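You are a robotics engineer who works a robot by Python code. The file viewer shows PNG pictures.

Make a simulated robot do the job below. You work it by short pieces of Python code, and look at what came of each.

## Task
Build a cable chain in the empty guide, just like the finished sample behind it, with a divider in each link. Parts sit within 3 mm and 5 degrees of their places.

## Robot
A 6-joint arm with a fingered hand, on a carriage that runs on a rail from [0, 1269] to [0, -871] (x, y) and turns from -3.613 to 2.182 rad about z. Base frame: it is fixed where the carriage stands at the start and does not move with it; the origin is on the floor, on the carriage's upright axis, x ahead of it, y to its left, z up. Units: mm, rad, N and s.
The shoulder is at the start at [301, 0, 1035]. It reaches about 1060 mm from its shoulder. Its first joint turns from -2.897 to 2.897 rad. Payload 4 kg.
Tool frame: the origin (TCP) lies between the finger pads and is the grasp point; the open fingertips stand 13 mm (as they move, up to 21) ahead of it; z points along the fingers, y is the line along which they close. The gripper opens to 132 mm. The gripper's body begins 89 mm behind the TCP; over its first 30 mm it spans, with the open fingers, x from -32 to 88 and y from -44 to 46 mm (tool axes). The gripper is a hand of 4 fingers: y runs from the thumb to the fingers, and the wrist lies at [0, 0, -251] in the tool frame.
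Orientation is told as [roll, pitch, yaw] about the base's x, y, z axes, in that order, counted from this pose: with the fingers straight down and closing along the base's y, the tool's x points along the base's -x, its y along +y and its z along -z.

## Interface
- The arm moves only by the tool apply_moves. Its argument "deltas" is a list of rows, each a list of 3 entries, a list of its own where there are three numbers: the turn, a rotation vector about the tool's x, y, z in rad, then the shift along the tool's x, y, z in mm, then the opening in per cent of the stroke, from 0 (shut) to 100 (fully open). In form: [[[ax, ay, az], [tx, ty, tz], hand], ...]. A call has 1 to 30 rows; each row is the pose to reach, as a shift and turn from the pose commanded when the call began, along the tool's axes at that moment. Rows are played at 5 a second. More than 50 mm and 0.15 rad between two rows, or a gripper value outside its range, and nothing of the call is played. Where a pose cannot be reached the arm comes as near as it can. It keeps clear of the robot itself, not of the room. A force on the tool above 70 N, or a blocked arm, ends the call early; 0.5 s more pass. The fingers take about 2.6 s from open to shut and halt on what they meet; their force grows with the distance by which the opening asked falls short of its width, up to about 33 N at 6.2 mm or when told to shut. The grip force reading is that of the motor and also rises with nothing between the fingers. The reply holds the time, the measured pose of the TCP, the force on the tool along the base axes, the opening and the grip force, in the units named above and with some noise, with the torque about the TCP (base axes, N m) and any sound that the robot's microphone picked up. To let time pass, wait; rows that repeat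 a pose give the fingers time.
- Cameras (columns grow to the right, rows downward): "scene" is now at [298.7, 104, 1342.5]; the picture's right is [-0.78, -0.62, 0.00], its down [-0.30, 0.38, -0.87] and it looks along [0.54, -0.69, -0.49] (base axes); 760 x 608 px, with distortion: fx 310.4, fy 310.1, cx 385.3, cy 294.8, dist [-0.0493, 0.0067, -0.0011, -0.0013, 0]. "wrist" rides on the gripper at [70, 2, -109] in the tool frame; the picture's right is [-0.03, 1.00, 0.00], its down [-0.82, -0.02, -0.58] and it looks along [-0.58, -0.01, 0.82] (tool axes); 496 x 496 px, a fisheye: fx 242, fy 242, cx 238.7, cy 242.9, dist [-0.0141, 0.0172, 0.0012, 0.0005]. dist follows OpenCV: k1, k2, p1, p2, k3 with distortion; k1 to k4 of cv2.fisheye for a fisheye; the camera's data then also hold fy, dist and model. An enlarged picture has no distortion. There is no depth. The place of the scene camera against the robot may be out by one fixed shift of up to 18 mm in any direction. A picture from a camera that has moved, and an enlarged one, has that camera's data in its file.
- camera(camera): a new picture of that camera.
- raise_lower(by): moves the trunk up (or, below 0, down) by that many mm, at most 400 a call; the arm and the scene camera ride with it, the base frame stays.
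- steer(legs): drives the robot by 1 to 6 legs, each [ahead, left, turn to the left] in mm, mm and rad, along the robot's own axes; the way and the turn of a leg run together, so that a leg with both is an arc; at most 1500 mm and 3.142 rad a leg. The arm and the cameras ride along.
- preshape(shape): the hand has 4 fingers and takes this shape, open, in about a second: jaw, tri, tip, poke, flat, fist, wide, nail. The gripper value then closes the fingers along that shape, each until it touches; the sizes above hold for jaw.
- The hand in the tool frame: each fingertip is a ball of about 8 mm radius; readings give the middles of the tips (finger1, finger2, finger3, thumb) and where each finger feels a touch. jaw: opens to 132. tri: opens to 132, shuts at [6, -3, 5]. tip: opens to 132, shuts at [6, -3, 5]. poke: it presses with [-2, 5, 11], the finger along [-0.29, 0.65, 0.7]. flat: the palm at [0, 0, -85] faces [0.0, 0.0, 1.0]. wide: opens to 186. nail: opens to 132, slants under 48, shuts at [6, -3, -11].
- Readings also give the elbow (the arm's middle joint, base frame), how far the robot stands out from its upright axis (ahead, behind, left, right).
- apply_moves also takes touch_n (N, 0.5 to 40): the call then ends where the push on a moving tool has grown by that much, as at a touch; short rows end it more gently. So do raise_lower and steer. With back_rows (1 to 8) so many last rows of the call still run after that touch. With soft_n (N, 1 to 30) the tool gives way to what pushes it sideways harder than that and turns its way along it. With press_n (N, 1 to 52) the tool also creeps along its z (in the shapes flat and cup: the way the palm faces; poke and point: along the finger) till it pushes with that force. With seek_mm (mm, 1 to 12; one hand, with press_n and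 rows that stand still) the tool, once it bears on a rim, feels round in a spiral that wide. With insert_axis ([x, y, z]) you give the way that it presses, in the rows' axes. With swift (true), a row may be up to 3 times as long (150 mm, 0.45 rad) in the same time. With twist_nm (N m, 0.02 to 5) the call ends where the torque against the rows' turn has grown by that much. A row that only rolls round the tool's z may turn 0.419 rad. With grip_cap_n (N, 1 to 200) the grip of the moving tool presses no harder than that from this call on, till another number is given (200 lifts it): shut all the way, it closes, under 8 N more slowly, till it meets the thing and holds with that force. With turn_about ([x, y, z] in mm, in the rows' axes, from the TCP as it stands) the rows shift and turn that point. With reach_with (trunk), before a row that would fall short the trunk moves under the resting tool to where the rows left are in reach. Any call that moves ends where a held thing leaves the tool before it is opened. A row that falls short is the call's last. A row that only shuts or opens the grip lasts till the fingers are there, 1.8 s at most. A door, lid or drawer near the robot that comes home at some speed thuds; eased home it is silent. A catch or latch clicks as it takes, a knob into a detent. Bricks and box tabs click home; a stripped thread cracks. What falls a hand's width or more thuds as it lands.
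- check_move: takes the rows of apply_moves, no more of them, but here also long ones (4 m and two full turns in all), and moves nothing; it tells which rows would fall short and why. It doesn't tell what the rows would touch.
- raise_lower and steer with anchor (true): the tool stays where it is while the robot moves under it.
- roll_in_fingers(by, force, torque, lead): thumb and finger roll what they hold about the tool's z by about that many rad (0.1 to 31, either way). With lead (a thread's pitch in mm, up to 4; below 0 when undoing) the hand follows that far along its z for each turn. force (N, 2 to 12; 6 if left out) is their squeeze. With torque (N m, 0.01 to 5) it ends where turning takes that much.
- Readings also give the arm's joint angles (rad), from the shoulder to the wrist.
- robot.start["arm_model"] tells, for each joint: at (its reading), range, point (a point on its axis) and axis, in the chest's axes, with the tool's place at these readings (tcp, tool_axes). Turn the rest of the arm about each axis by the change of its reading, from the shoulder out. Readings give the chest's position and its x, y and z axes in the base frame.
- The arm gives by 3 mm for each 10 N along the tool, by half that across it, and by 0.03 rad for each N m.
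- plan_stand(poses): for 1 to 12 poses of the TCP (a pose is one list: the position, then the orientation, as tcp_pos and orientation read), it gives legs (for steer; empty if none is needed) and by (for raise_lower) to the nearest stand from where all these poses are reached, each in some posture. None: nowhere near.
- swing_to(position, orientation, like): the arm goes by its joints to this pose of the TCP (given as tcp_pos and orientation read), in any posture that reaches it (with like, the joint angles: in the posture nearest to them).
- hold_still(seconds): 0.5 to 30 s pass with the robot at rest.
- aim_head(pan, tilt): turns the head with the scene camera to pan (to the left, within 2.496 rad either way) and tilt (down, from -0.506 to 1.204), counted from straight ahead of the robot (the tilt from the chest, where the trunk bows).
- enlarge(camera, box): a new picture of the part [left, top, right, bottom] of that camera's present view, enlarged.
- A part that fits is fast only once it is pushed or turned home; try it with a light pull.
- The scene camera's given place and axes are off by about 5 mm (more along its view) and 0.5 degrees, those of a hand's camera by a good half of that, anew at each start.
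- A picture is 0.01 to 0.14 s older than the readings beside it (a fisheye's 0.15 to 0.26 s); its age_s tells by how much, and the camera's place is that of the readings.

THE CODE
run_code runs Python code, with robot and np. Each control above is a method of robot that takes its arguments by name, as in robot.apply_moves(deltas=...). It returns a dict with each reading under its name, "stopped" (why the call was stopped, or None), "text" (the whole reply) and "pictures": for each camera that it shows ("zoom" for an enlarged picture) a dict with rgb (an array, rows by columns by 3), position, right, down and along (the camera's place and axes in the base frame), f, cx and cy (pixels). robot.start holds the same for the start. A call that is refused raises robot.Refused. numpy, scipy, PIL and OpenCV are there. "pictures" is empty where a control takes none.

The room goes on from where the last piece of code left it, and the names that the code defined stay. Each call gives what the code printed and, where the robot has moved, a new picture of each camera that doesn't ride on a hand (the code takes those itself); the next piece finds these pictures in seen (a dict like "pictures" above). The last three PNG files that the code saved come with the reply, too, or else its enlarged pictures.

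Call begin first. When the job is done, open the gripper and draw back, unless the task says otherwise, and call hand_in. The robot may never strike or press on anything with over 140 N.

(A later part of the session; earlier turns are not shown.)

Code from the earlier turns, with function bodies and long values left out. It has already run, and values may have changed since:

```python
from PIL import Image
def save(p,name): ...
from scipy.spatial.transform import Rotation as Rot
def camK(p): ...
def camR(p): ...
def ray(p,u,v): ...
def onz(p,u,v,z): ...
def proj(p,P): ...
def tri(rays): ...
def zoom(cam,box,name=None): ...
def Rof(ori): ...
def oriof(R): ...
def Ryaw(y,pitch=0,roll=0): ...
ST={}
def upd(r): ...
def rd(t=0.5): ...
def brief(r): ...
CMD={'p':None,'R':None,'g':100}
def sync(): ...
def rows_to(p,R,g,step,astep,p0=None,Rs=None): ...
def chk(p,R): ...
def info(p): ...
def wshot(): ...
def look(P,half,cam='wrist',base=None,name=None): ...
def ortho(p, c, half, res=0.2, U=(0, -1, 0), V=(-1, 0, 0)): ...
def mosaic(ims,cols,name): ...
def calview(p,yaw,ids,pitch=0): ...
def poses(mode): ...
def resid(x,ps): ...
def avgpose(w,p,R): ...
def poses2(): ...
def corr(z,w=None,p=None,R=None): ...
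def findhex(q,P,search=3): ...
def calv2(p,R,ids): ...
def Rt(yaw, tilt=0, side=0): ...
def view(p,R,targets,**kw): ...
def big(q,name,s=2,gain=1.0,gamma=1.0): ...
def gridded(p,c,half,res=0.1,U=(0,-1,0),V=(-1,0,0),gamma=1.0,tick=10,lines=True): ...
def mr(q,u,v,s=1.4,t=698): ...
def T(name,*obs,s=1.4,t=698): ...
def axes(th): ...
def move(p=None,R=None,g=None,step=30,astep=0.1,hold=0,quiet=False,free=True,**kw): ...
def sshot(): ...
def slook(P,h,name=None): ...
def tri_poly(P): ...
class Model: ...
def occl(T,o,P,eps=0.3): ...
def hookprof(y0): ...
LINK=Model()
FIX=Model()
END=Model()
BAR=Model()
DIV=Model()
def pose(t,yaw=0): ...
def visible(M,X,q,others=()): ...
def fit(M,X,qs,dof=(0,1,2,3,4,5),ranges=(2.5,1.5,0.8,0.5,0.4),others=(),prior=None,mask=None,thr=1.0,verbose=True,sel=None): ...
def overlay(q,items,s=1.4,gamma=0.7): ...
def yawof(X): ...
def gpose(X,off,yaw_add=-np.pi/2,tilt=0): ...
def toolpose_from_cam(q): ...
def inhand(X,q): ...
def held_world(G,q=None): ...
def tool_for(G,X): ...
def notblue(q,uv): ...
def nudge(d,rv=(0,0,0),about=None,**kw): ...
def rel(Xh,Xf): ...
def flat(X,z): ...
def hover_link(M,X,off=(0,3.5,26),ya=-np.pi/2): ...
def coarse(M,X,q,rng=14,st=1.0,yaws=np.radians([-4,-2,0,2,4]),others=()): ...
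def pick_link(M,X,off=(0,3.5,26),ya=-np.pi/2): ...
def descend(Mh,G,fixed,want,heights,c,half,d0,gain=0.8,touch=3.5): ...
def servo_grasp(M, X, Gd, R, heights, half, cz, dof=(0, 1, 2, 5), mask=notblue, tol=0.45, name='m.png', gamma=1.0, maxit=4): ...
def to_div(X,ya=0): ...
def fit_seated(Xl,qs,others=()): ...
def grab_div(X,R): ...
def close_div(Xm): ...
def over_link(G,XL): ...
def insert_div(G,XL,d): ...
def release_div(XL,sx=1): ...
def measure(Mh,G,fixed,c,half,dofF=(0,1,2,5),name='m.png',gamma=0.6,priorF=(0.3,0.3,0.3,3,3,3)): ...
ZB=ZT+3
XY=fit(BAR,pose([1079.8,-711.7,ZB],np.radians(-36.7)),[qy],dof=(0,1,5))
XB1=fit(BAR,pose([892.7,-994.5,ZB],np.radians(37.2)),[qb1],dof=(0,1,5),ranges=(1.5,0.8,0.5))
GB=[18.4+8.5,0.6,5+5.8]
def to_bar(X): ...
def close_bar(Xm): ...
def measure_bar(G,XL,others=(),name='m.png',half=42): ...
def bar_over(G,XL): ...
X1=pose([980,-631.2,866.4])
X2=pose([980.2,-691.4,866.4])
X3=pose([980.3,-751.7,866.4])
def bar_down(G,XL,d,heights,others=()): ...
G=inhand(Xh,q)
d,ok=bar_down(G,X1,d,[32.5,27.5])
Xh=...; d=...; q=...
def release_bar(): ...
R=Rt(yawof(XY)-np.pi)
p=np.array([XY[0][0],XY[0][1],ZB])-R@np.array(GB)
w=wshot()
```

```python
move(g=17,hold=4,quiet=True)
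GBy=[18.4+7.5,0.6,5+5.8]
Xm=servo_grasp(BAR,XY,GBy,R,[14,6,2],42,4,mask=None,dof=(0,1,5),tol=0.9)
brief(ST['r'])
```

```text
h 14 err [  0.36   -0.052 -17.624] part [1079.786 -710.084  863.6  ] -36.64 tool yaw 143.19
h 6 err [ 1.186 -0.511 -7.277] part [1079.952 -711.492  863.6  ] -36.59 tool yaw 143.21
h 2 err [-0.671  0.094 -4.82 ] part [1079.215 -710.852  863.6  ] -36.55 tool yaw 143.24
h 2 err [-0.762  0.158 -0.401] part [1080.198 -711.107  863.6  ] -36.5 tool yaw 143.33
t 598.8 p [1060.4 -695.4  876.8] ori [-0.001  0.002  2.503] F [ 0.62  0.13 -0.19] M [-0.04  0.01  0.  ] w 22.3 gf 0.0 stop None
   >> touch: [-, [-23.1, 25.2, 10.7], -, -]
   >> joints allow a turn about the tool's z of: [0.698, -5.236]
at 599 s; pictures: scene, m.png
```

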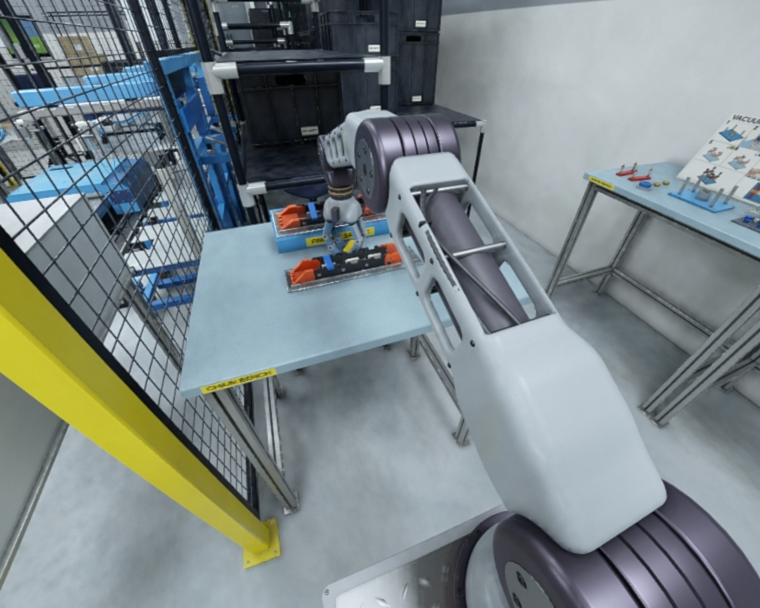

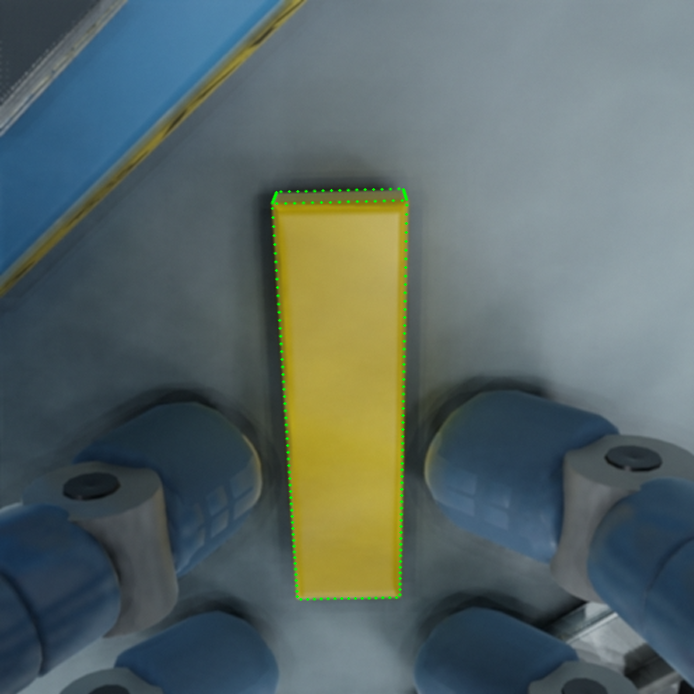

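```python
r=nudge([0.5,0,-1.6],step=0.5,touch_n=3)
wshot(); q=corr(look(Xm[0]+[0,0,4],42)); Xg=fit(BAR,Xm,[q],dof=(0,1,2,5)); print(inhand(Xg,q)[0])
r=move(g=5,hold=12,grip_cap_n=8,free=False); print(r['fingertips'])
wshot(); q=corr(look(Xm[0]+[0,0,4],42)); Xg=fit(BAR,Xm,[q],dof=(0,1,2,5)); G=inhand(Xg,q); print(G[0]); im1=overlay(q,[(BAR,Xg)],gamma=1)
r=nudge([0,0,14],step=3,touch_n=3)
wshot(); q=corr(look(Xm[0]+[0,0,18],42)); Xg=fit(BAR,held_world(G,q),[q],ranges=(1.5,0.8,0.5,0.4)); G=inhand(Xg,q); print(G[0])
mosaic([im1,overlay(q,[(BAR,Xg)],gamma=1)],2,'g.png')
```

```text
t 600.3 p [1060.9 -695.3  874.4] ori [-0.003  0.     2.5  ] F [-0.2 -1.3  1. ] M [0.   0.01 0.04] w 21.9 gf 0.0 stop stopped in row 5: the force on the tool changed by as much as was asked; the commanded pose now lies on the row's line, as far along as the tool got
   >> touch: [-, [-18.8, 18.0, 15.3], -, -]
   >> joints allow a turn about the tool's z of: [0.698, -5.236]
   >> stopped in row 5: the force on the tool changed by as much as was asked; the commanded pose now lies on the row's line, as far along as the tool got
fit t [1079.991 -711.115  863.281] rpy deg [  0.      0.    -36.587] n 173 med 0.071
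[24.437  1.224 11.577]
t 603.7 p [1060.9 -695.2  874.2] ori [-0.003  0.     2.5  ] F [-0.01  0.05  0.15] M [ 0.   -0.02  0.  ] w 12.2 gf 8.3 stop None
   >> touch: [[17.9, 7.0, 5.0], -, -, [18.0, -8.2, 4.9]]
   >> joints allow a turn about the tool's z of: [0.698, -5.236]
[[17.8, 13.1, 4.6], [-17.5, 6.2, 2.8], [-17.4, -6.7, 1.8], [17.6, -14.3, 4.9]]
fit t [1081.191 -709.775  864.269] rpy deg [  0.      0.    -36.902] n 151 med 0.065
[24.644 -0.46  10.438]
t 605.3 p [1060.3 -696.2  888.5] ori [-0.003  0.     2.5  ] F [ 0.27 -0.18 -0.04] M [ 0.   -0.02  0.01] w 11.7 gf 7.6 stop None
   >> touch: [[17.7, 8.5, 4.9], -, -, [17.8, -8.3, 4.6]]
   >> joints allow a turn about the tool's z of: [0.698, -5.236]
fit t [1080.103 -711.014  877.733] rpy deg [  0.579   0.236 -36.751] n 150 med 0.048
[24.556  0.077 10.881]
at 605 s; pictures: scene, g.png
```

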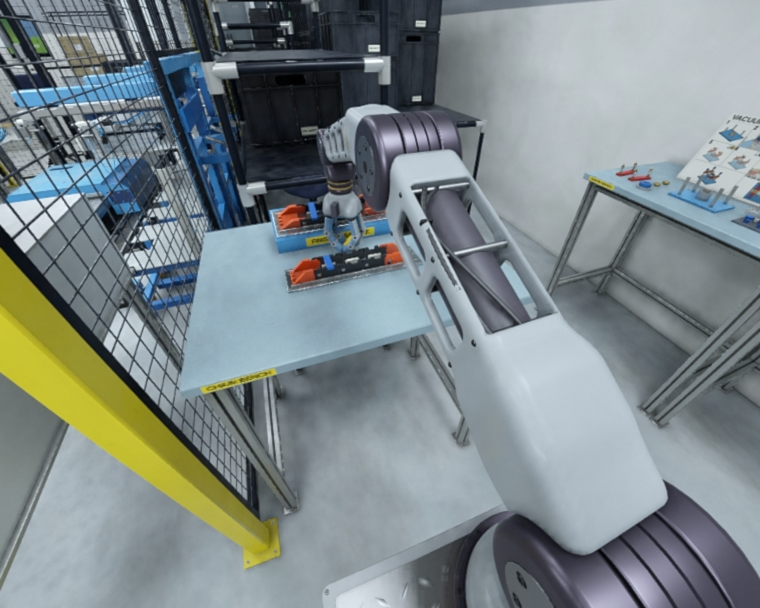

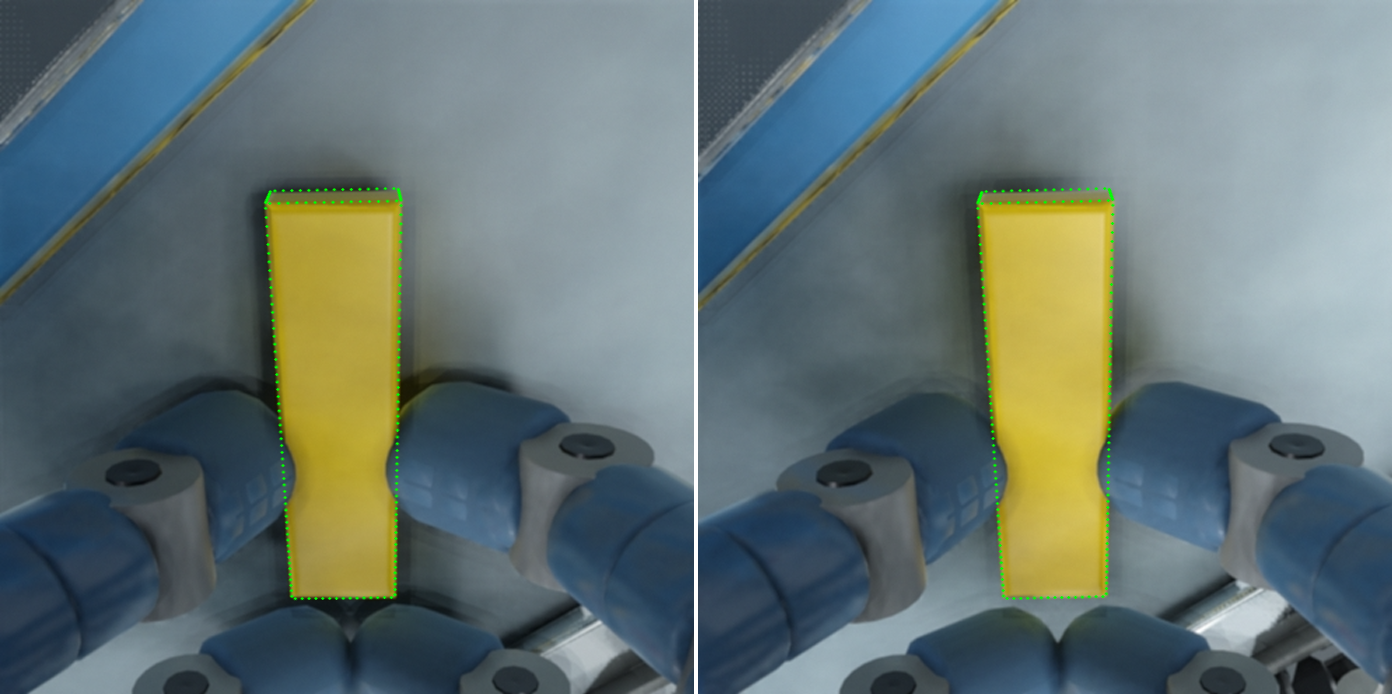

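```python
r=nudge([0,0,60],step=6,touch_n=3); sync()
bar_over(G,X2)
q,Xh,Xl,d,a=measure_bar(G,X2); G=inhand(Xh,q)
if np.abs(a).max()>0.5:
    nudge([0,0,0],rv=-np.radians(a)*[0.6,0.6,1],about=Xh[0],quiet=True); q,Xh,Xl,d,a=measure_bar(G,X2)
d,ok=bar_down(G,X2,d,[32.5,27.5])
if ok:
    r=nudge([0,0,-7],step=0.6,touch_n=3)
    q,Xh,Xl,d,a=measure_bar(G,X2)
sshot(); slook(X2[0]+[0,0,25],45,'z.png')
```

```text
t 608.3 p [1060.  -695.9  949. ] ori [-0.003  0.     2.5  ] F [-0.71  0.12  0.12] M [0.   0.02 0.  ] w 11.7 gf 8.4 stop None
   >> touch: [[18.0, 7.9, 4.4], -, -, [17.5, -8.1, 4.5]]
   >> joints allow a turn about the tool's z of: [0.698, -5.236]
[ 955.59  -691.225  952.157] [0.008 0.005 3.141]
t 613.3 p [ 957.4 -690.8  917.1] ori [0.009 0.008 3.139] F [ 0.15  0.22 -0.04] M [ 0.03  0.06 -0.01] w 11.7 gf 8.3 stop None
   >> touch: [[18.0, 7.9, 4.2], -, -, [18.7, -8.1, 4.9]]
   >> joints allow a turn about the tool's z of: [1.396, -4.538]
fit t [ 981.594 -691.221  906.441] rpy deg [-0.747 -0.543 -0.101] n 146 med 0.054
fit t [ 980.714 -691.263  867.002] rpy deg [0.   0.   0.06] n 462 med 0.073
rel world [ 0.88   0.042 39.439] rpy [-0.746 -0.543 -0.161]
fit t [ 981.604 -691.069  907.011] rpy deg [-0.613 -0.526  0.322] n 146 med 0.054
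fit t [ 980.923 -691.307  867.261] rpy deg [ 0.     0.    -0.043] n 448 med 0.073
rel world [ 0.681  0.239 39.75 ] rpy [-0.613 -0.526  0.365]
fit t [ 980.322 -691.539  898.893] rpy deg [-0.61  -0.508  0.284] n 153 med 0.052
fit t [ 980.455 -691.207  866.851] rpy deg [ 0.    0.   -0.01] n 462 med 0.059
rel world [-0.133 -0.332 32.042] rpy [-0.61  -0.508  0.294]
  h 32.5 F [-0.24  0.18 -0.18]
fit t [ 980.088 -692.13   893.702] rpy deg [-0.702  0.339  0.145] n 157 med 0.085
fit t [ 980.47  -691.823  866.362] rpy deg [0.    0.    0.039] n 489 med 0.066
rel world [-0.382 -0.307 27.341] rpy [-0.702  0.339  0.105]
  h 27.5 F [-0.12  0.26  0.06]
t 620.7 p [ 956.2 -691.6  900.2] ori [ 0.005  0.    -3.137] F [-0.7  0.2  1.7] M [ 0.01 -0.04  0.01] w 11.7 gf 7.7 stop stopped in row 12: the force on the tool changed by as much as was asked; the commanded pose now lies on the row's line, as far along as the tool got
   >> touch: [[17.9, 8.0, 5.0], -, -, [17.7, -8.2, 5.0]]
   >> joints allow a turn about the tool's z of: [1.396, -4.538]
   >> heard: snap
   >> stopped in row 12: the force on the tool changed by as much as was asked; the commanded pose now lies on the row's line, as far along as the tool got
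fit t [ 980.956 -692.053  889.506] rpy deg [-0.67  -0.383  0.621] n 153 med 0.073
fit t [ 980.83  -691.94   866.704] rpy deg [0.    0.    0.045] n 506 med 0.074
rel world [ 0.126 -0.113 22.802] rpy [-0.67  -0.383  0.575]
at 621 s; pictures: scene, m.png, z.png
```

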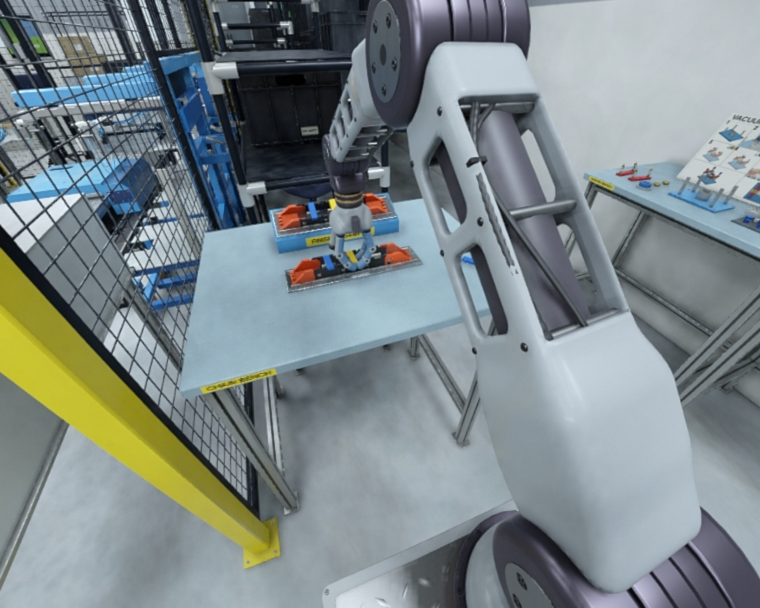

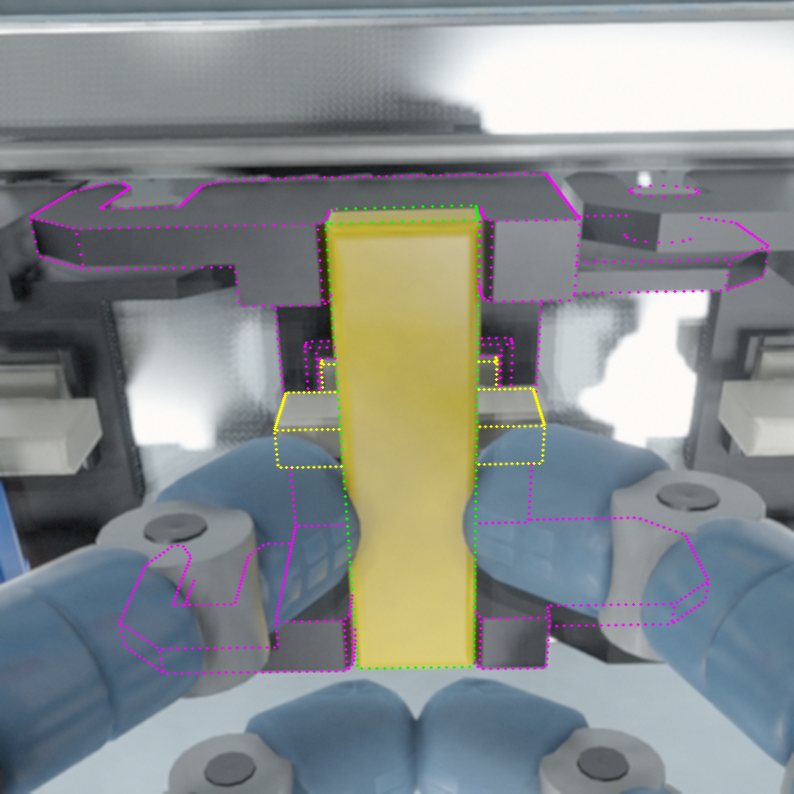

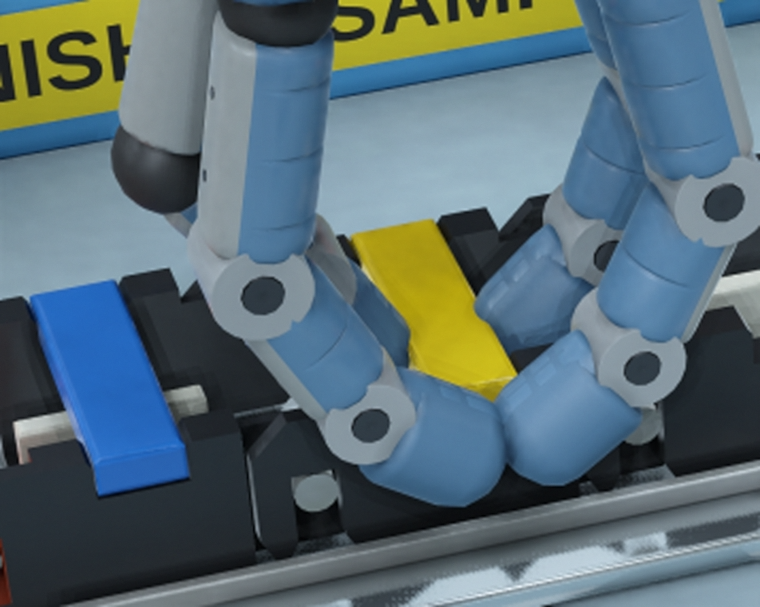

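```python
release_bar()
move([920,-860,975],Rt(-2.8),quiet=True,hold=1)
R=to_bar(XB1)
Xm=servo_grasp(BAR,XB1,GB,R,[14,1.5],42,4,mask=None,dof=(0,1,5),tol=0.8)
brief(ST['r'])
```

```text
t 623.4 p [ 954.7 -690.6  899. ] ori [ 0.005 -0.002 -3.137] F [-0.06  0.03  0.35] M [0.01 0.04 0.05] w 26.4 gf 0.1 stop None
   >> joints allow a turn about the tool's z of: [1.396, -4.538]
t 625.0 p [ 955.5 -692.5  910.2] ori [ 0.005 -0.002 -3.137] F [ 0.31 -0.02  0.  ] M [-0.02  0.    0.  ] w 26.4 gf 0.1 stop None
   >> joints allow a turn about the tool's z of: [1.396, -4.538]
t 627.2 p [ 955.6 -691.9  950.3] ori [ 0.005 -0.002 -3.137] F [0.06 0.02 0.2 ] M [ 0.    0.   -0.03] w 26.4 gf 0.1 stop None
   >> joints allow a turn about the tool's z of: [1.396, -4.538]
h 14 err [  0.624   0.65  -12.617] part [ 893.155 -995.382  863.6  ] 37.34 tool yaw -143.28
h 1.5 err [  0.434  -1.352 -13.349] part [ 892.51  -995.586  863.6  ] 37.24 tool yaw -143.36
h 1.5 err [ 0.741 -0.14   1.558] part [ 892.654 -995.12   863.6  ] 37.26 tool yaw -143.33
h 1.5 err [-0.281  0.039 -0.732] part [ 892.358 -995.298  863.6  ] 37.26 tool yaw -143.33
t 636.2 p [  870.4 -1010.6   876. ] ori [ 0.     0.    -2.502] F [-0.21 -0.03 -0.45] M [-0.01  0.    0.02] w 28.1 gf 0.0 stop None
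   >> joints allow a turn about the tool's z of: [2.443, -3.316]
at 636 s; pictures: scene, m.png
```

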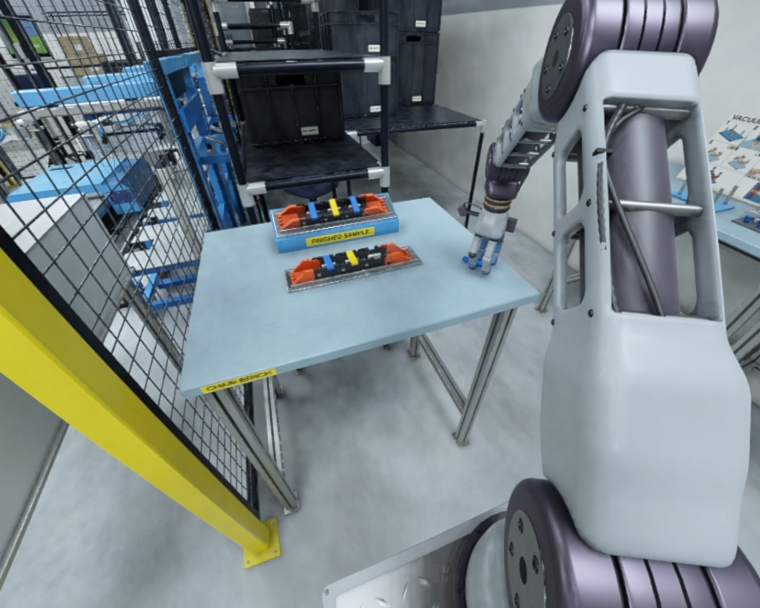

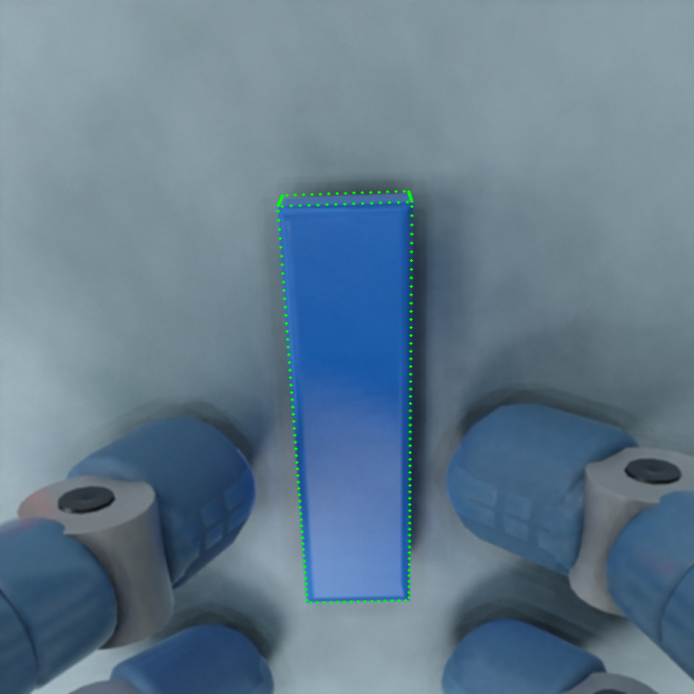

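```python
G=close_bar(Xm)
assert abs(G[0][2]-10.8)<2.5
bar_over(G,X3)
q,Xh,Xl,d,a=measure_bar(G,X3); G=inhand(Xh,q)
```

```text
t 638.1 p [  872.3 -1010.8   875.1] ori [ 0.     0.    -2.502] F [-0.3  0.   0. ] M [-0.03  0.01  0.  ] w 28.5 gf 0.1 stop stopped in row 7: the force on the tool changed by as much as was asked; the commanded pose now lies on the row's line, as far along as the tool got
   >> joints allow a turn about the tool's z of: [2.443, -3.316]
   >> stopped in row 7: the force on the tool changed by as much as was asked; the commanded pose now lies on the row's line, as far along as the tool got
t 638.8 p [  870.9 -1012.    875.8] ori [ 0.     0.    -2.502] F [ 0.33 -0.27  0.49] M [-0.02  0.   -0.02] w 28.2 gf 0.1 stop None
   >> joints allow a turn about the tool's z of: [2.443, -3.316]
t 642.2 p [  870.9 -1012.    875.8] ori [ 0.     0.    -2.502] F [ 0.14  0.01 -0.05] M [ 0.    0.04 -0.03] w 11.3 gf 8.1 stop None
   >> touch: [[17.8, 8.1, 5.1], -, -, [18.6, -8.5, 5.1]]
   >> joints allow a turn about the tool's z of: [2.443, -3.316]
[[18.7, 13.9, 4.8], [-17.1, 5.9, 2.4], [-18.5, -5.8, 2.2], [18.9, -12.7, 4.6]]
fit t [ 892.606 -996.339  864.582] rpy deg [ 0.     0.    37.797] n 156 med 0.049
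[26.487  0.602 11.801]
t 643.5 p [  872.2 -1012.5   892.1] ori [ 0.     0.    -2.502] F [ 0.15  0.11 -0.09] M [ 0.01  0.   -0.01] w 11.3 gf 8.5 stop None
   >> touch: [[17.7, 7.6, 5.0], -, -, [18.4, -7.9, 5.5]]
   >> joints allow a turn about the tool's z of: [2.443, -3.316]
fit t [ 893.967 -996.808  880.795] rpy deg [-0.215  0.529 37.88 ] n 151 med 0.031
[26.739  0.612 11.925]
[ 953.462 -750.575  953.062] [-0.004  0.01   3.121]
t 651.6 p [ 954.8 -750.2  917.4] ori [-0.005  0.007  3.122] F [-0.03 -0.15  0.07] M [-0.02  0.03 -0.03] w 11.2 gf 8.3 stop None
   >> touch: [[17.5, 8.4, 5.0], -, -, [18.4, -7.8, 4.7]]
   >> joints allow a turn about the tool's z of: [1.396, -4.538]
fit t [ 981.336 -750.71   905.16 ] rpy deg [0.175 0.047 0.194] n 158 med 0.056
fit t [ 981.217 -751.342  866.668] rpy deg [0.    0.    0.097] n 416 med 0.076
rel world [ 0.119  0.632 38.493] rpy [0.175 0.047 0.098]
at 652 s; pictures: scene, g.png, z.png, m.png
```

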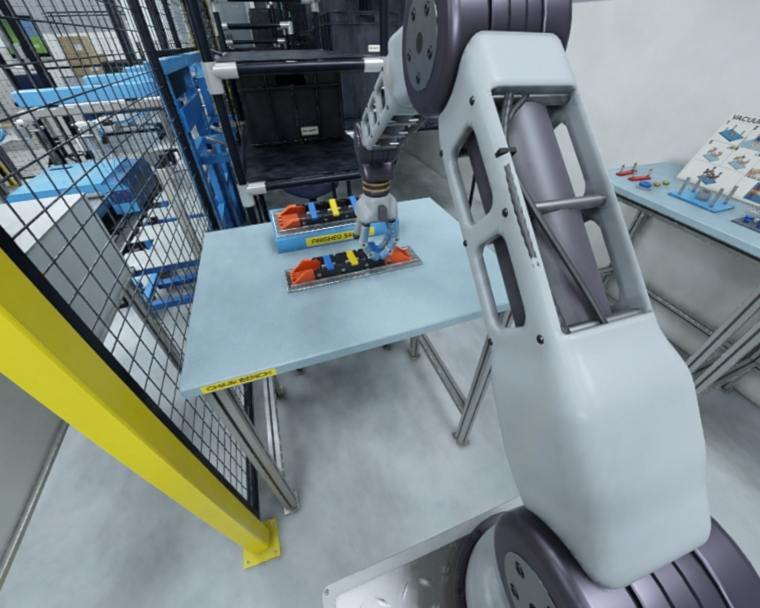

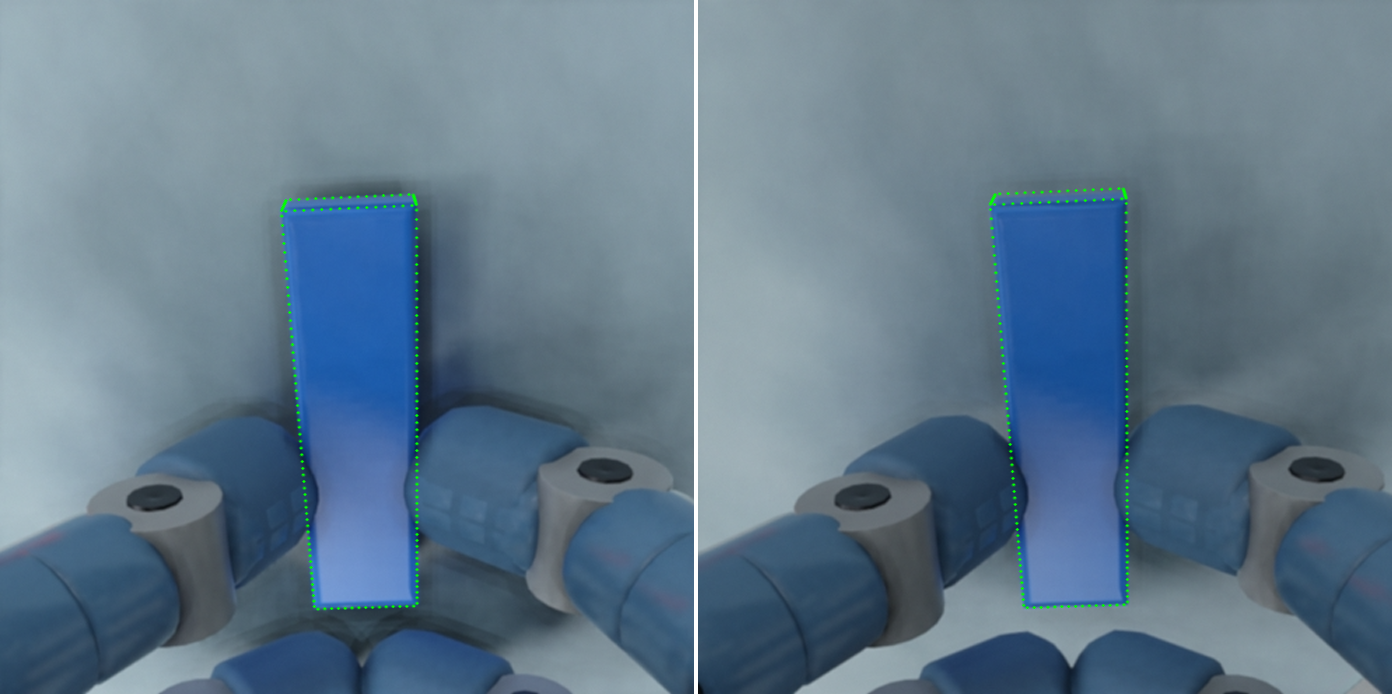

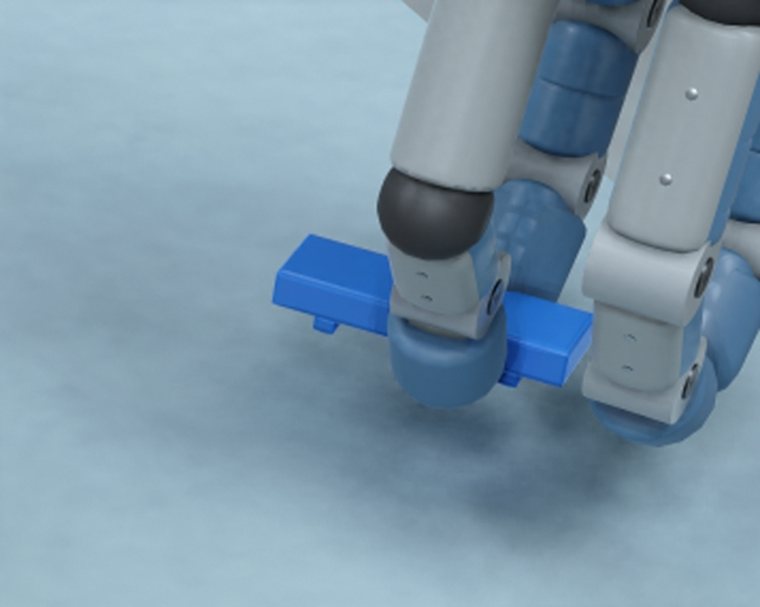

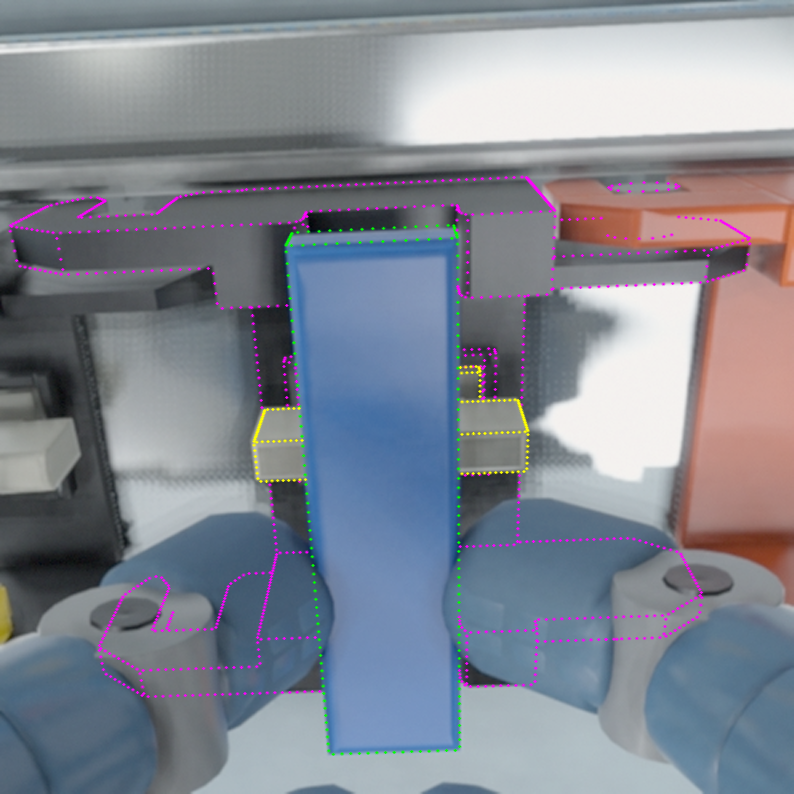

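```python
d,ok=bar_down(G,X3,d,[32.5,27.5])
if ok:
    r=nudge([0,0,-7],step=0.6,touch_n=3)
    q,Xh,Xl,d,a=measure_bar(G,X3)
sshot(); slook(X3[0]+[0,0,25],45,'z.png')
```

```text
fit t [ 979.029 -752.146  899.151] rpy deg [0.164 0.07  0.075] n 164 med 0.055
fit t [ 980.605 -751.789  866.37 ] rpy deg [0.   0.   0.06] n 416 med 0.073
rel world [-1.576 -0.357 32.781] rpy [0.164 0.07  0.015]
  h 32.5 F [-0.11 -0.23  0.16]
fit t [ 980.68  -753.012  899.499] rpy deg [0.145 0.076 0.15 ] n 163 med 0.062
fit t [ 980.877 -752.226  866.58 ] rpy deg [0.    0.    0.093] n 406 med 0.068
rel world [-0.197 -0.786 32.92 ] rpy [0.145 0.076 0.057]
  h 32.5 F [ 0.55 -0.2   0.15]
fit t [ 980.734 -751.176  900.883] rpy deg [ 0.079 -0.028  0.076] n 166 med 0.059
fit t [ 980.622 -751.323  866.872] rpy deg [0.    0.    0.044] n 421 med 0.077
rel world [ 0.112  0.147 34.012] rpy [ 0.08  -0.028  0.033]
  h 32.5 F [ 0.17  0.22 -0.08]
fit t [ 981.009 -750.842  893.351] rpy deg [ 0.163 -0.036  0.179] n 153 med 0.072
fit t [ 981.483 -750.851  866.544] rpy deg [0.    0.    0.058] n 433 med 0.066
rel world [-0.473  0.009 26.808] rpy [ 0.163 -0.036  0.121]
  h 27.5 F [-0.24  0.51 -0.03]
t 660.2 p [ 953.1 -750.9  900.9] ori [-0.005  0.009  3.122] F [0.  1.  2.7] M [-0.02 -0.01 -0.01] w 11.3 gf 7.9 stop stopped in row 11: the force on the tool changed by as much as was asked; the commanded pose now lies on the row's line, as far along as the tool got
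   >> touch: [[18.4, 8.6, 4.7], -, -, [18.3, -7.4, 5.4]]
   >> joints allow a turn about the tool's z of: [1.396, -4.538]
   >> heard: snap
   >> stopped in row 11: the force on the tool changed by as much as was asked; the commanded pose now lies on the row's line, as far along as the tool got
fit t [ 980.579 -751.781  889.98 ] rpy deg [-0.003 -0.898  0.198] n 148 med 0.055
fit t [ 980.254 -751.768  866.72 ] rpy deg [0.    0.    0.109] n 448 med 0.059
rel world [ 0.326 -0.013 23.261] rpy [-0.001 -0.898  0.089]
at 660 s; pictures: scene, m.png, z.png
```

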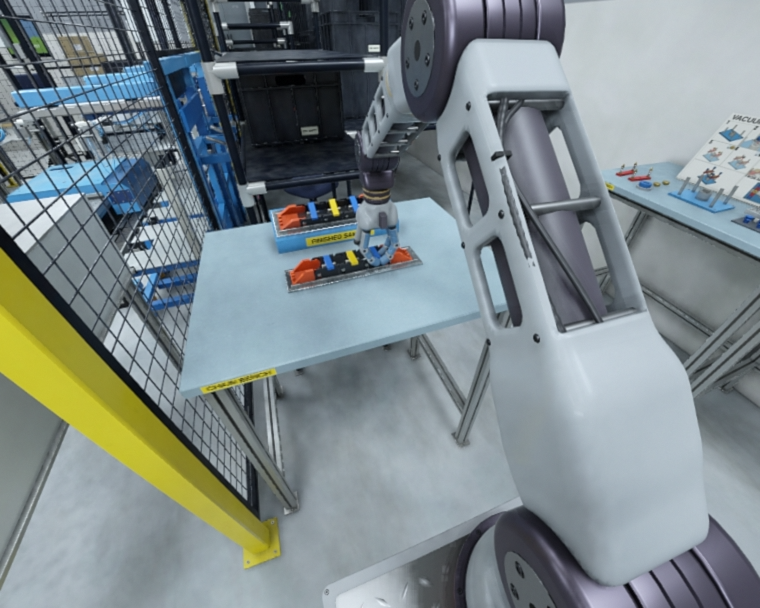

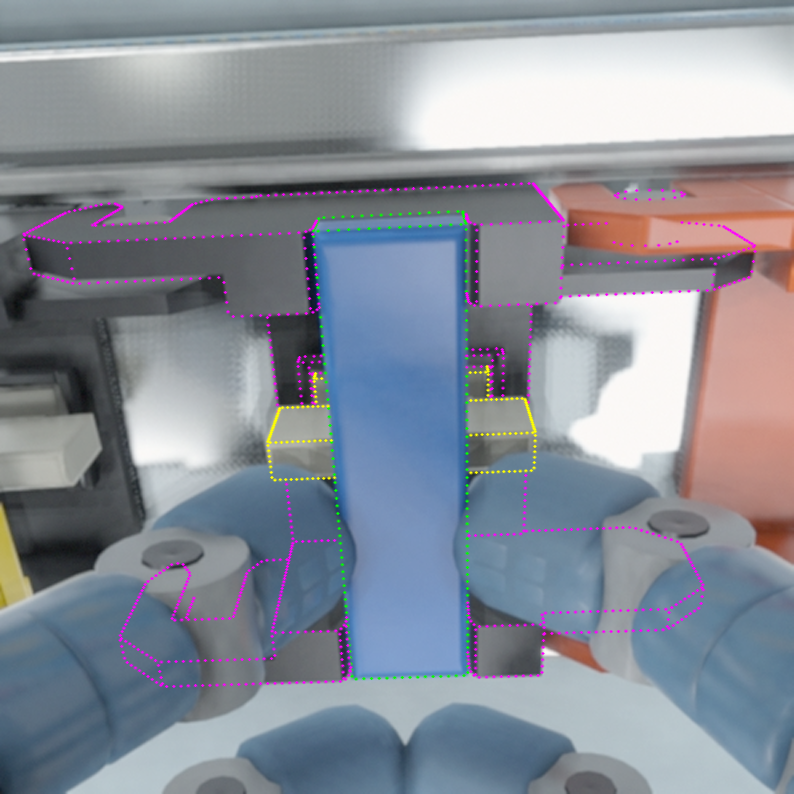

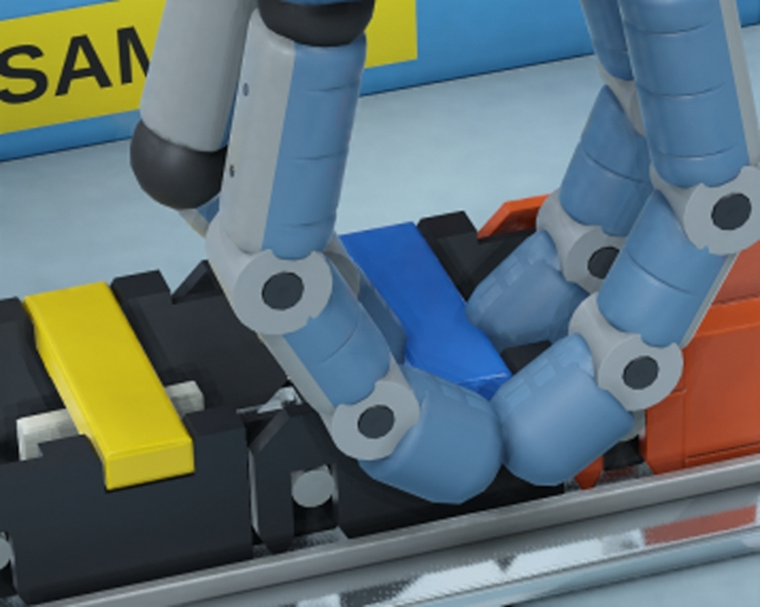

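```python
release_bar()
move([930,-720,990],Rt(-np.pi/2),g=100,quiet=True,hold=2)
Ys=[-571,-631.2,-691.4,-751.7,-811.8]
front=[];back=[]
for y in (-601,-691,-781):
    front+=view([930,y,965],Rt(0,-0.15),[([975,y,882],62)])
move([960,-760,1000],Rt(-np.pi/2),quiet=True)
for y in (-781,-691,-601):
    back=view([1010,y,985],Rt(-np.pi,0),[([983,y,882],62)])+back
Ms=[FIX,LINK,LINK,LINK,END]; Xs=[pose([980.2,y,866.4]) for y in Ys]
def items(Xs): return [(M,X) for M,X in zip(Ms,Xs)]+[(BAR,(X[0]+[0,0,23],X[1])) for X in Xs[1:4]]+[(DIV,(X[0]+[0,0,3.6],X[1])) for X in Xs[1:4]]
allit=items(Xs)
names=['fix','L1','L2','L3','end','bar1','bar2','bar3','div1','div2','div3']
for vi,idx in enumerate([(0,1,5,8),(1,2,3,6,9),(3,4,7,10)]):
    qs=[front[vi],back[vi]]; print('view',vi)
    for k in idx:
        M,X=allit[k]; X2_=fit(M,X,qs,others=[it for j,it in enumerate(allit) if j!=k],ranges=(1.8,1.2,0.8,0.5),verbose=False)
        print('  ',names[k],X2_[0]-X[0],np.degrees(Rot.from_matrix(X2_[1]).as_euler('xyz')))
mosaic([big(q,None,1.1,gamma=0.7)[::-1,::-1] for q in front]+[big(q,None,1.1,gamma=0.7) for q in back],3,'m.png')
```

```text
t 663.0 p [ 954.4 -750.6  899.9] ori [-0.006  0.01   3.122] F [-0.06  0.04  0.35] M [-0.01 -0.01  0.01] w 26.6 gf 0.0 stop None
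   >> joints allow a turn about the tool's z of: [1.396, -4.538]
t 664.8 p [ 953.3 -750.7  911. ] ori [-0.006  0.01   3.122] F [ 0.43 -0.03 -0.06] M [ 0.01 -0.02  0.  ] w 26.6 gf 0.1 stop None
   >> joints allow a turn about the tool's z of: [1.396, -4.538]
t 667.0 p [ 953.8 -749.8  949.1] ori [-0.006  0.01   3.122] F [-0.09 -0.38  0.15] M [-0.02  0.01 -0.02] w 26.6 gf 0.0 stop None
   >> joints allow a turn about the tool's z of: [1.396, -4.538]
view 0
   fix [-0.176  0.363  0.906] [0.275 0.17  0.042]
   L1 [-0.093  0.601  0.818] [-0.129  0.272  0.285]
   bar1 [-0.434  0.519  1.397] [-1.802  2.032 -0.357]
   div1 [-0.09   1.106  1.163] [ 0.287 -0.689  0.089]
view 1
   L1 [-0.496 -0.267  1.08 ] [-0.858  0.074  0.122]
   L2 [-0.607  0.526  1.338] [-0.057  0.159  0.191]
   L3 [-0.12   0.768  0.99 ] [0.571 0.064 0.416]
   bar2 [-1.083  0.548  1.854] [0.234 2.43  0.733]
   div2 [-0.556  0.148  1.639] [0.028 0.039 2.001]
view 2
   L3 [0.479 0.374 0.508] [ 0.034 -0.064  0.08 ]
   end [0.642 0.32  0.811] [-0.813 -0.246  0.004]
   bar3 [0.291 0.92  0.9  ] [ 5.885  0.223 -0.038]
   div3 [0.655 0.575 0.899] [0.153 0.459 0.455]
at 688 s; pictures: scene, m.png
```

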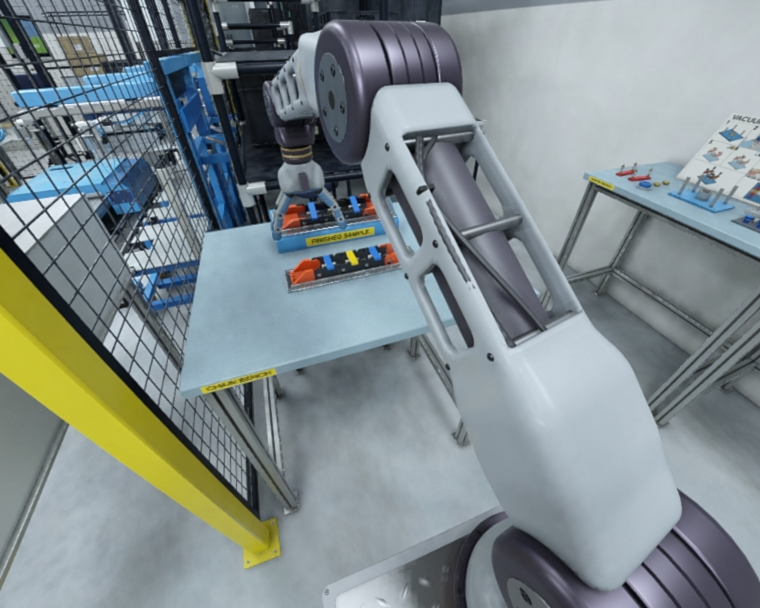

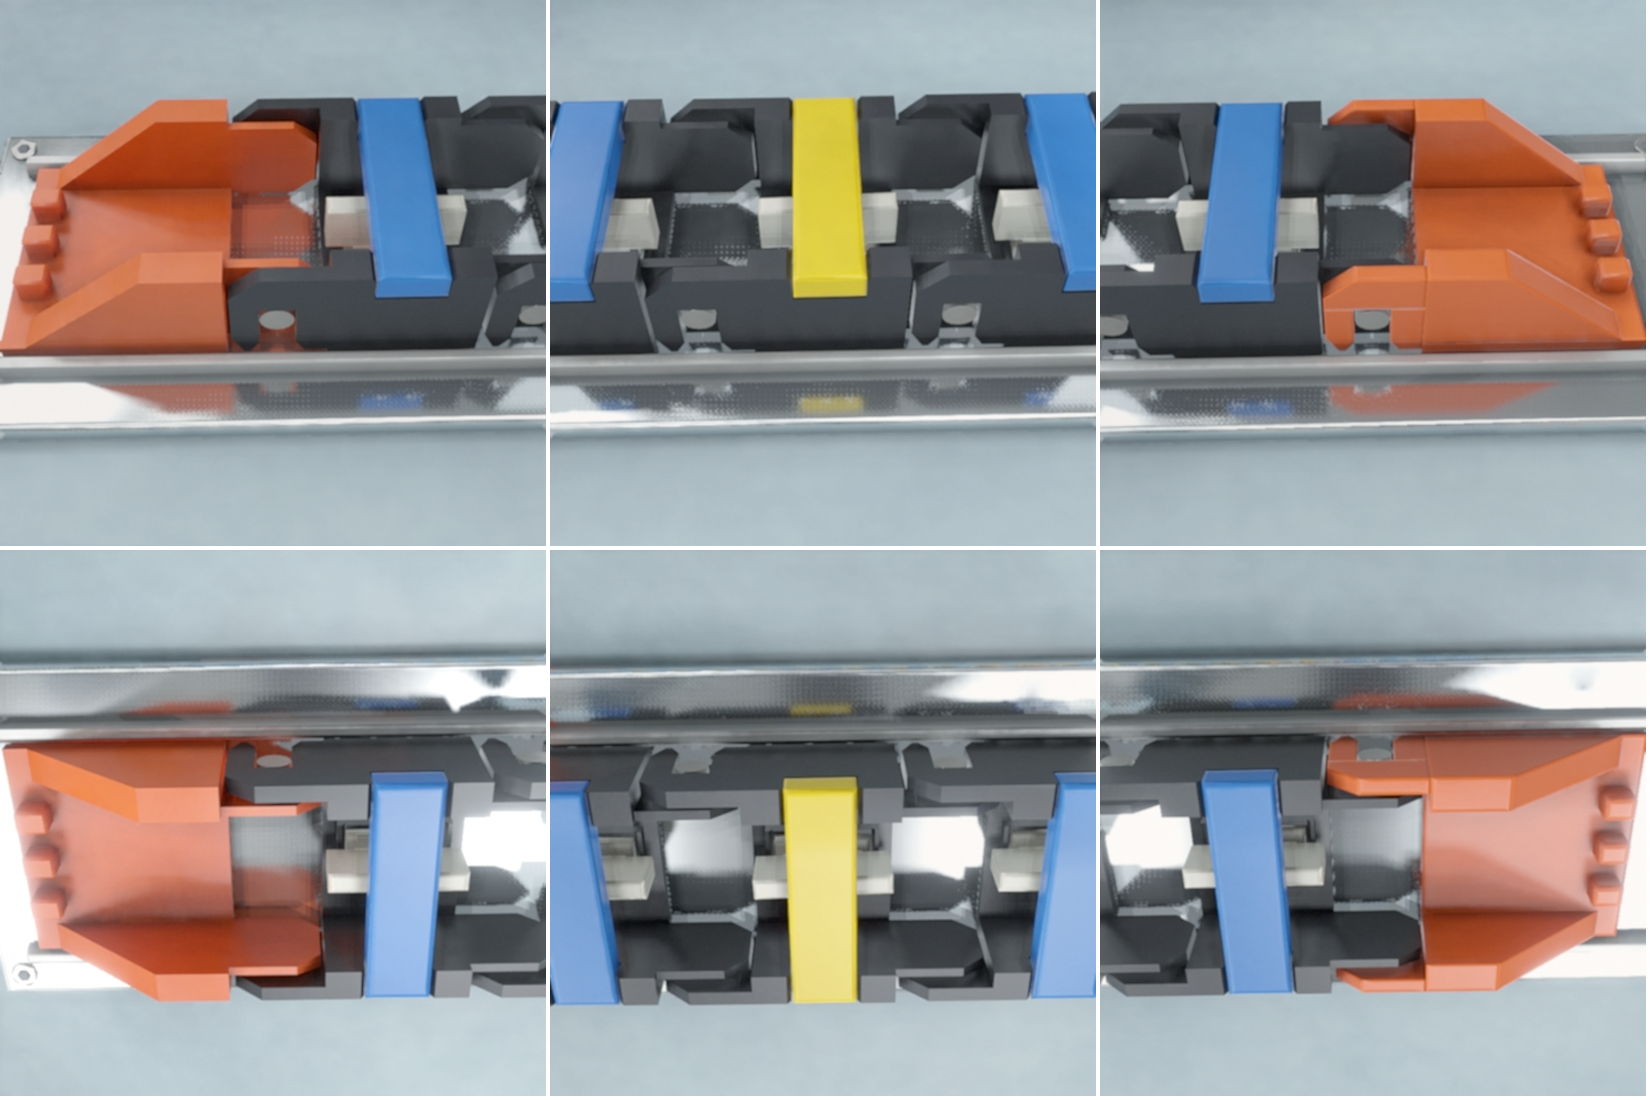

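```python
move([960,-680,1000],Rt(-np.pi/2),quiet=True)
ims=[]
for y in (-631.2,-691.4,-751.7):
    q,=view([915,y,945],Rt(0,-0.45),[([952,y,890],24)])
    ims.append(gridded(q,[952.2,y,889],(22,14),0.08,V=(0,0,-1),gamma=0.6,tick=5,lines=False))
mosaic(ims,3,'m.png')
move([860,-760,1040],Rt(0),quiet=True)
r=move([640,-900,1150],Rt(0),g=100,hold=3)
robot.aim_head(pan=-0.25,tilt=0.65)
sshot(); slook([1050,-696,900],185,'z.png')
```

```text
t 702.3 p [ 641.7 -900.4 1149.9] ori [ 0.001  0.002 -0.005] F [-0.73 -0.71 -0.17] M [-0.02 -0.03  0.01] w 131.2 gf 0.1 stop None
   >> joints allow a turn about the tool's z of: [5.061, -0.873]
at 703 s; pictures: scene, m.png, z.png
```

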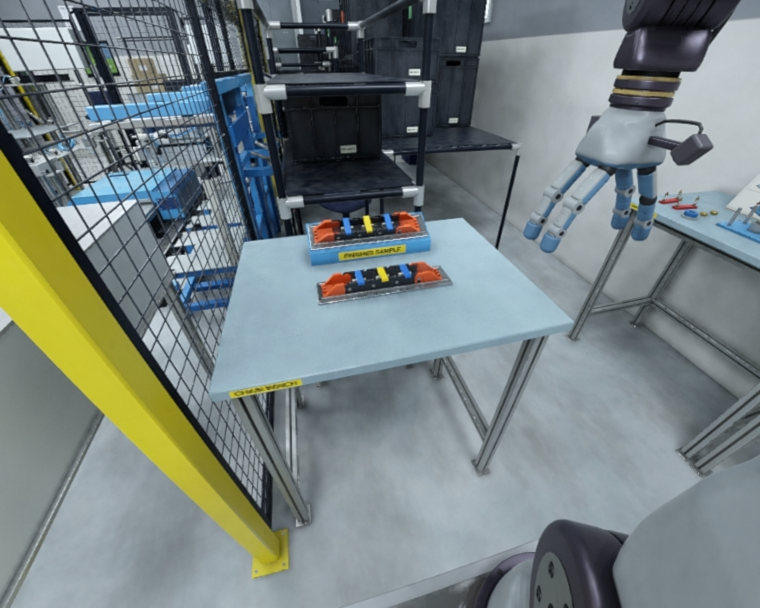

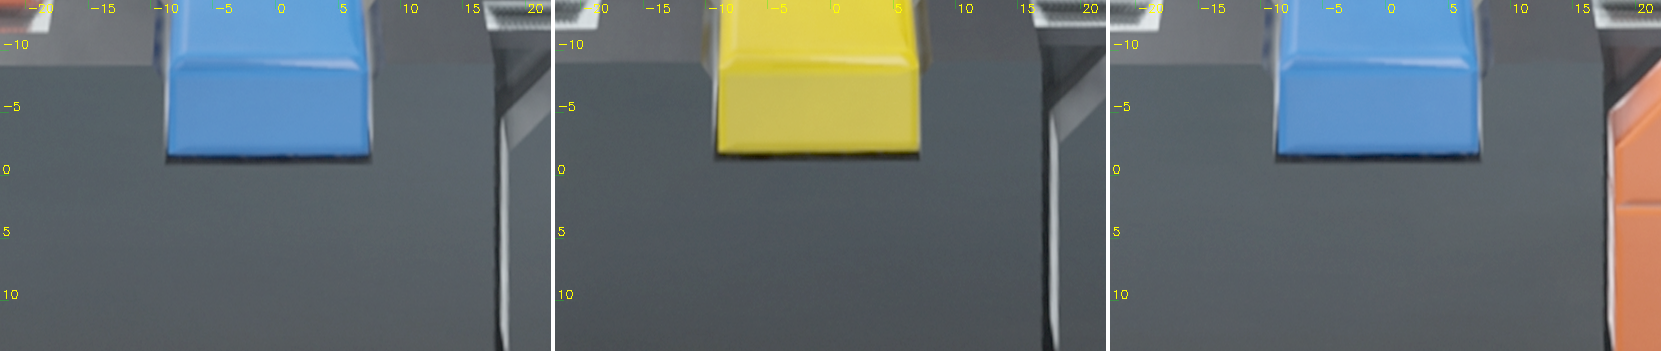

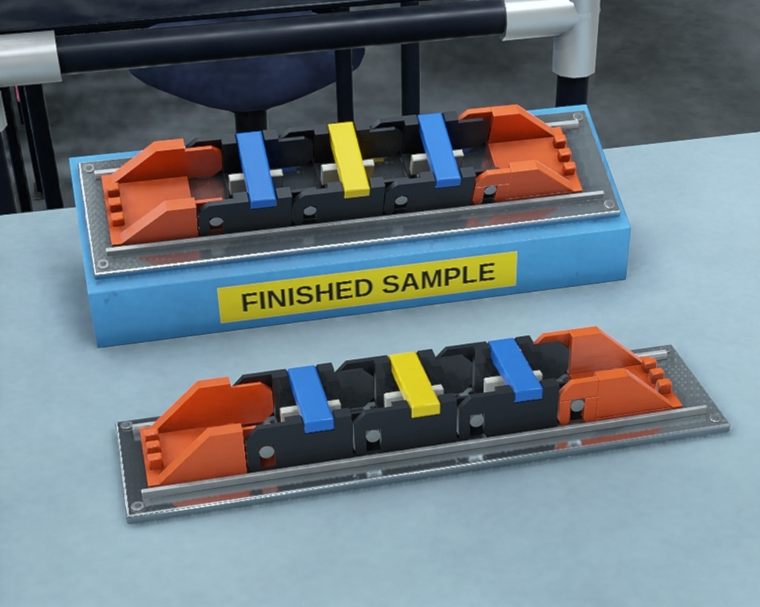

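Request:
hand_in()

```text
Handed in.
```

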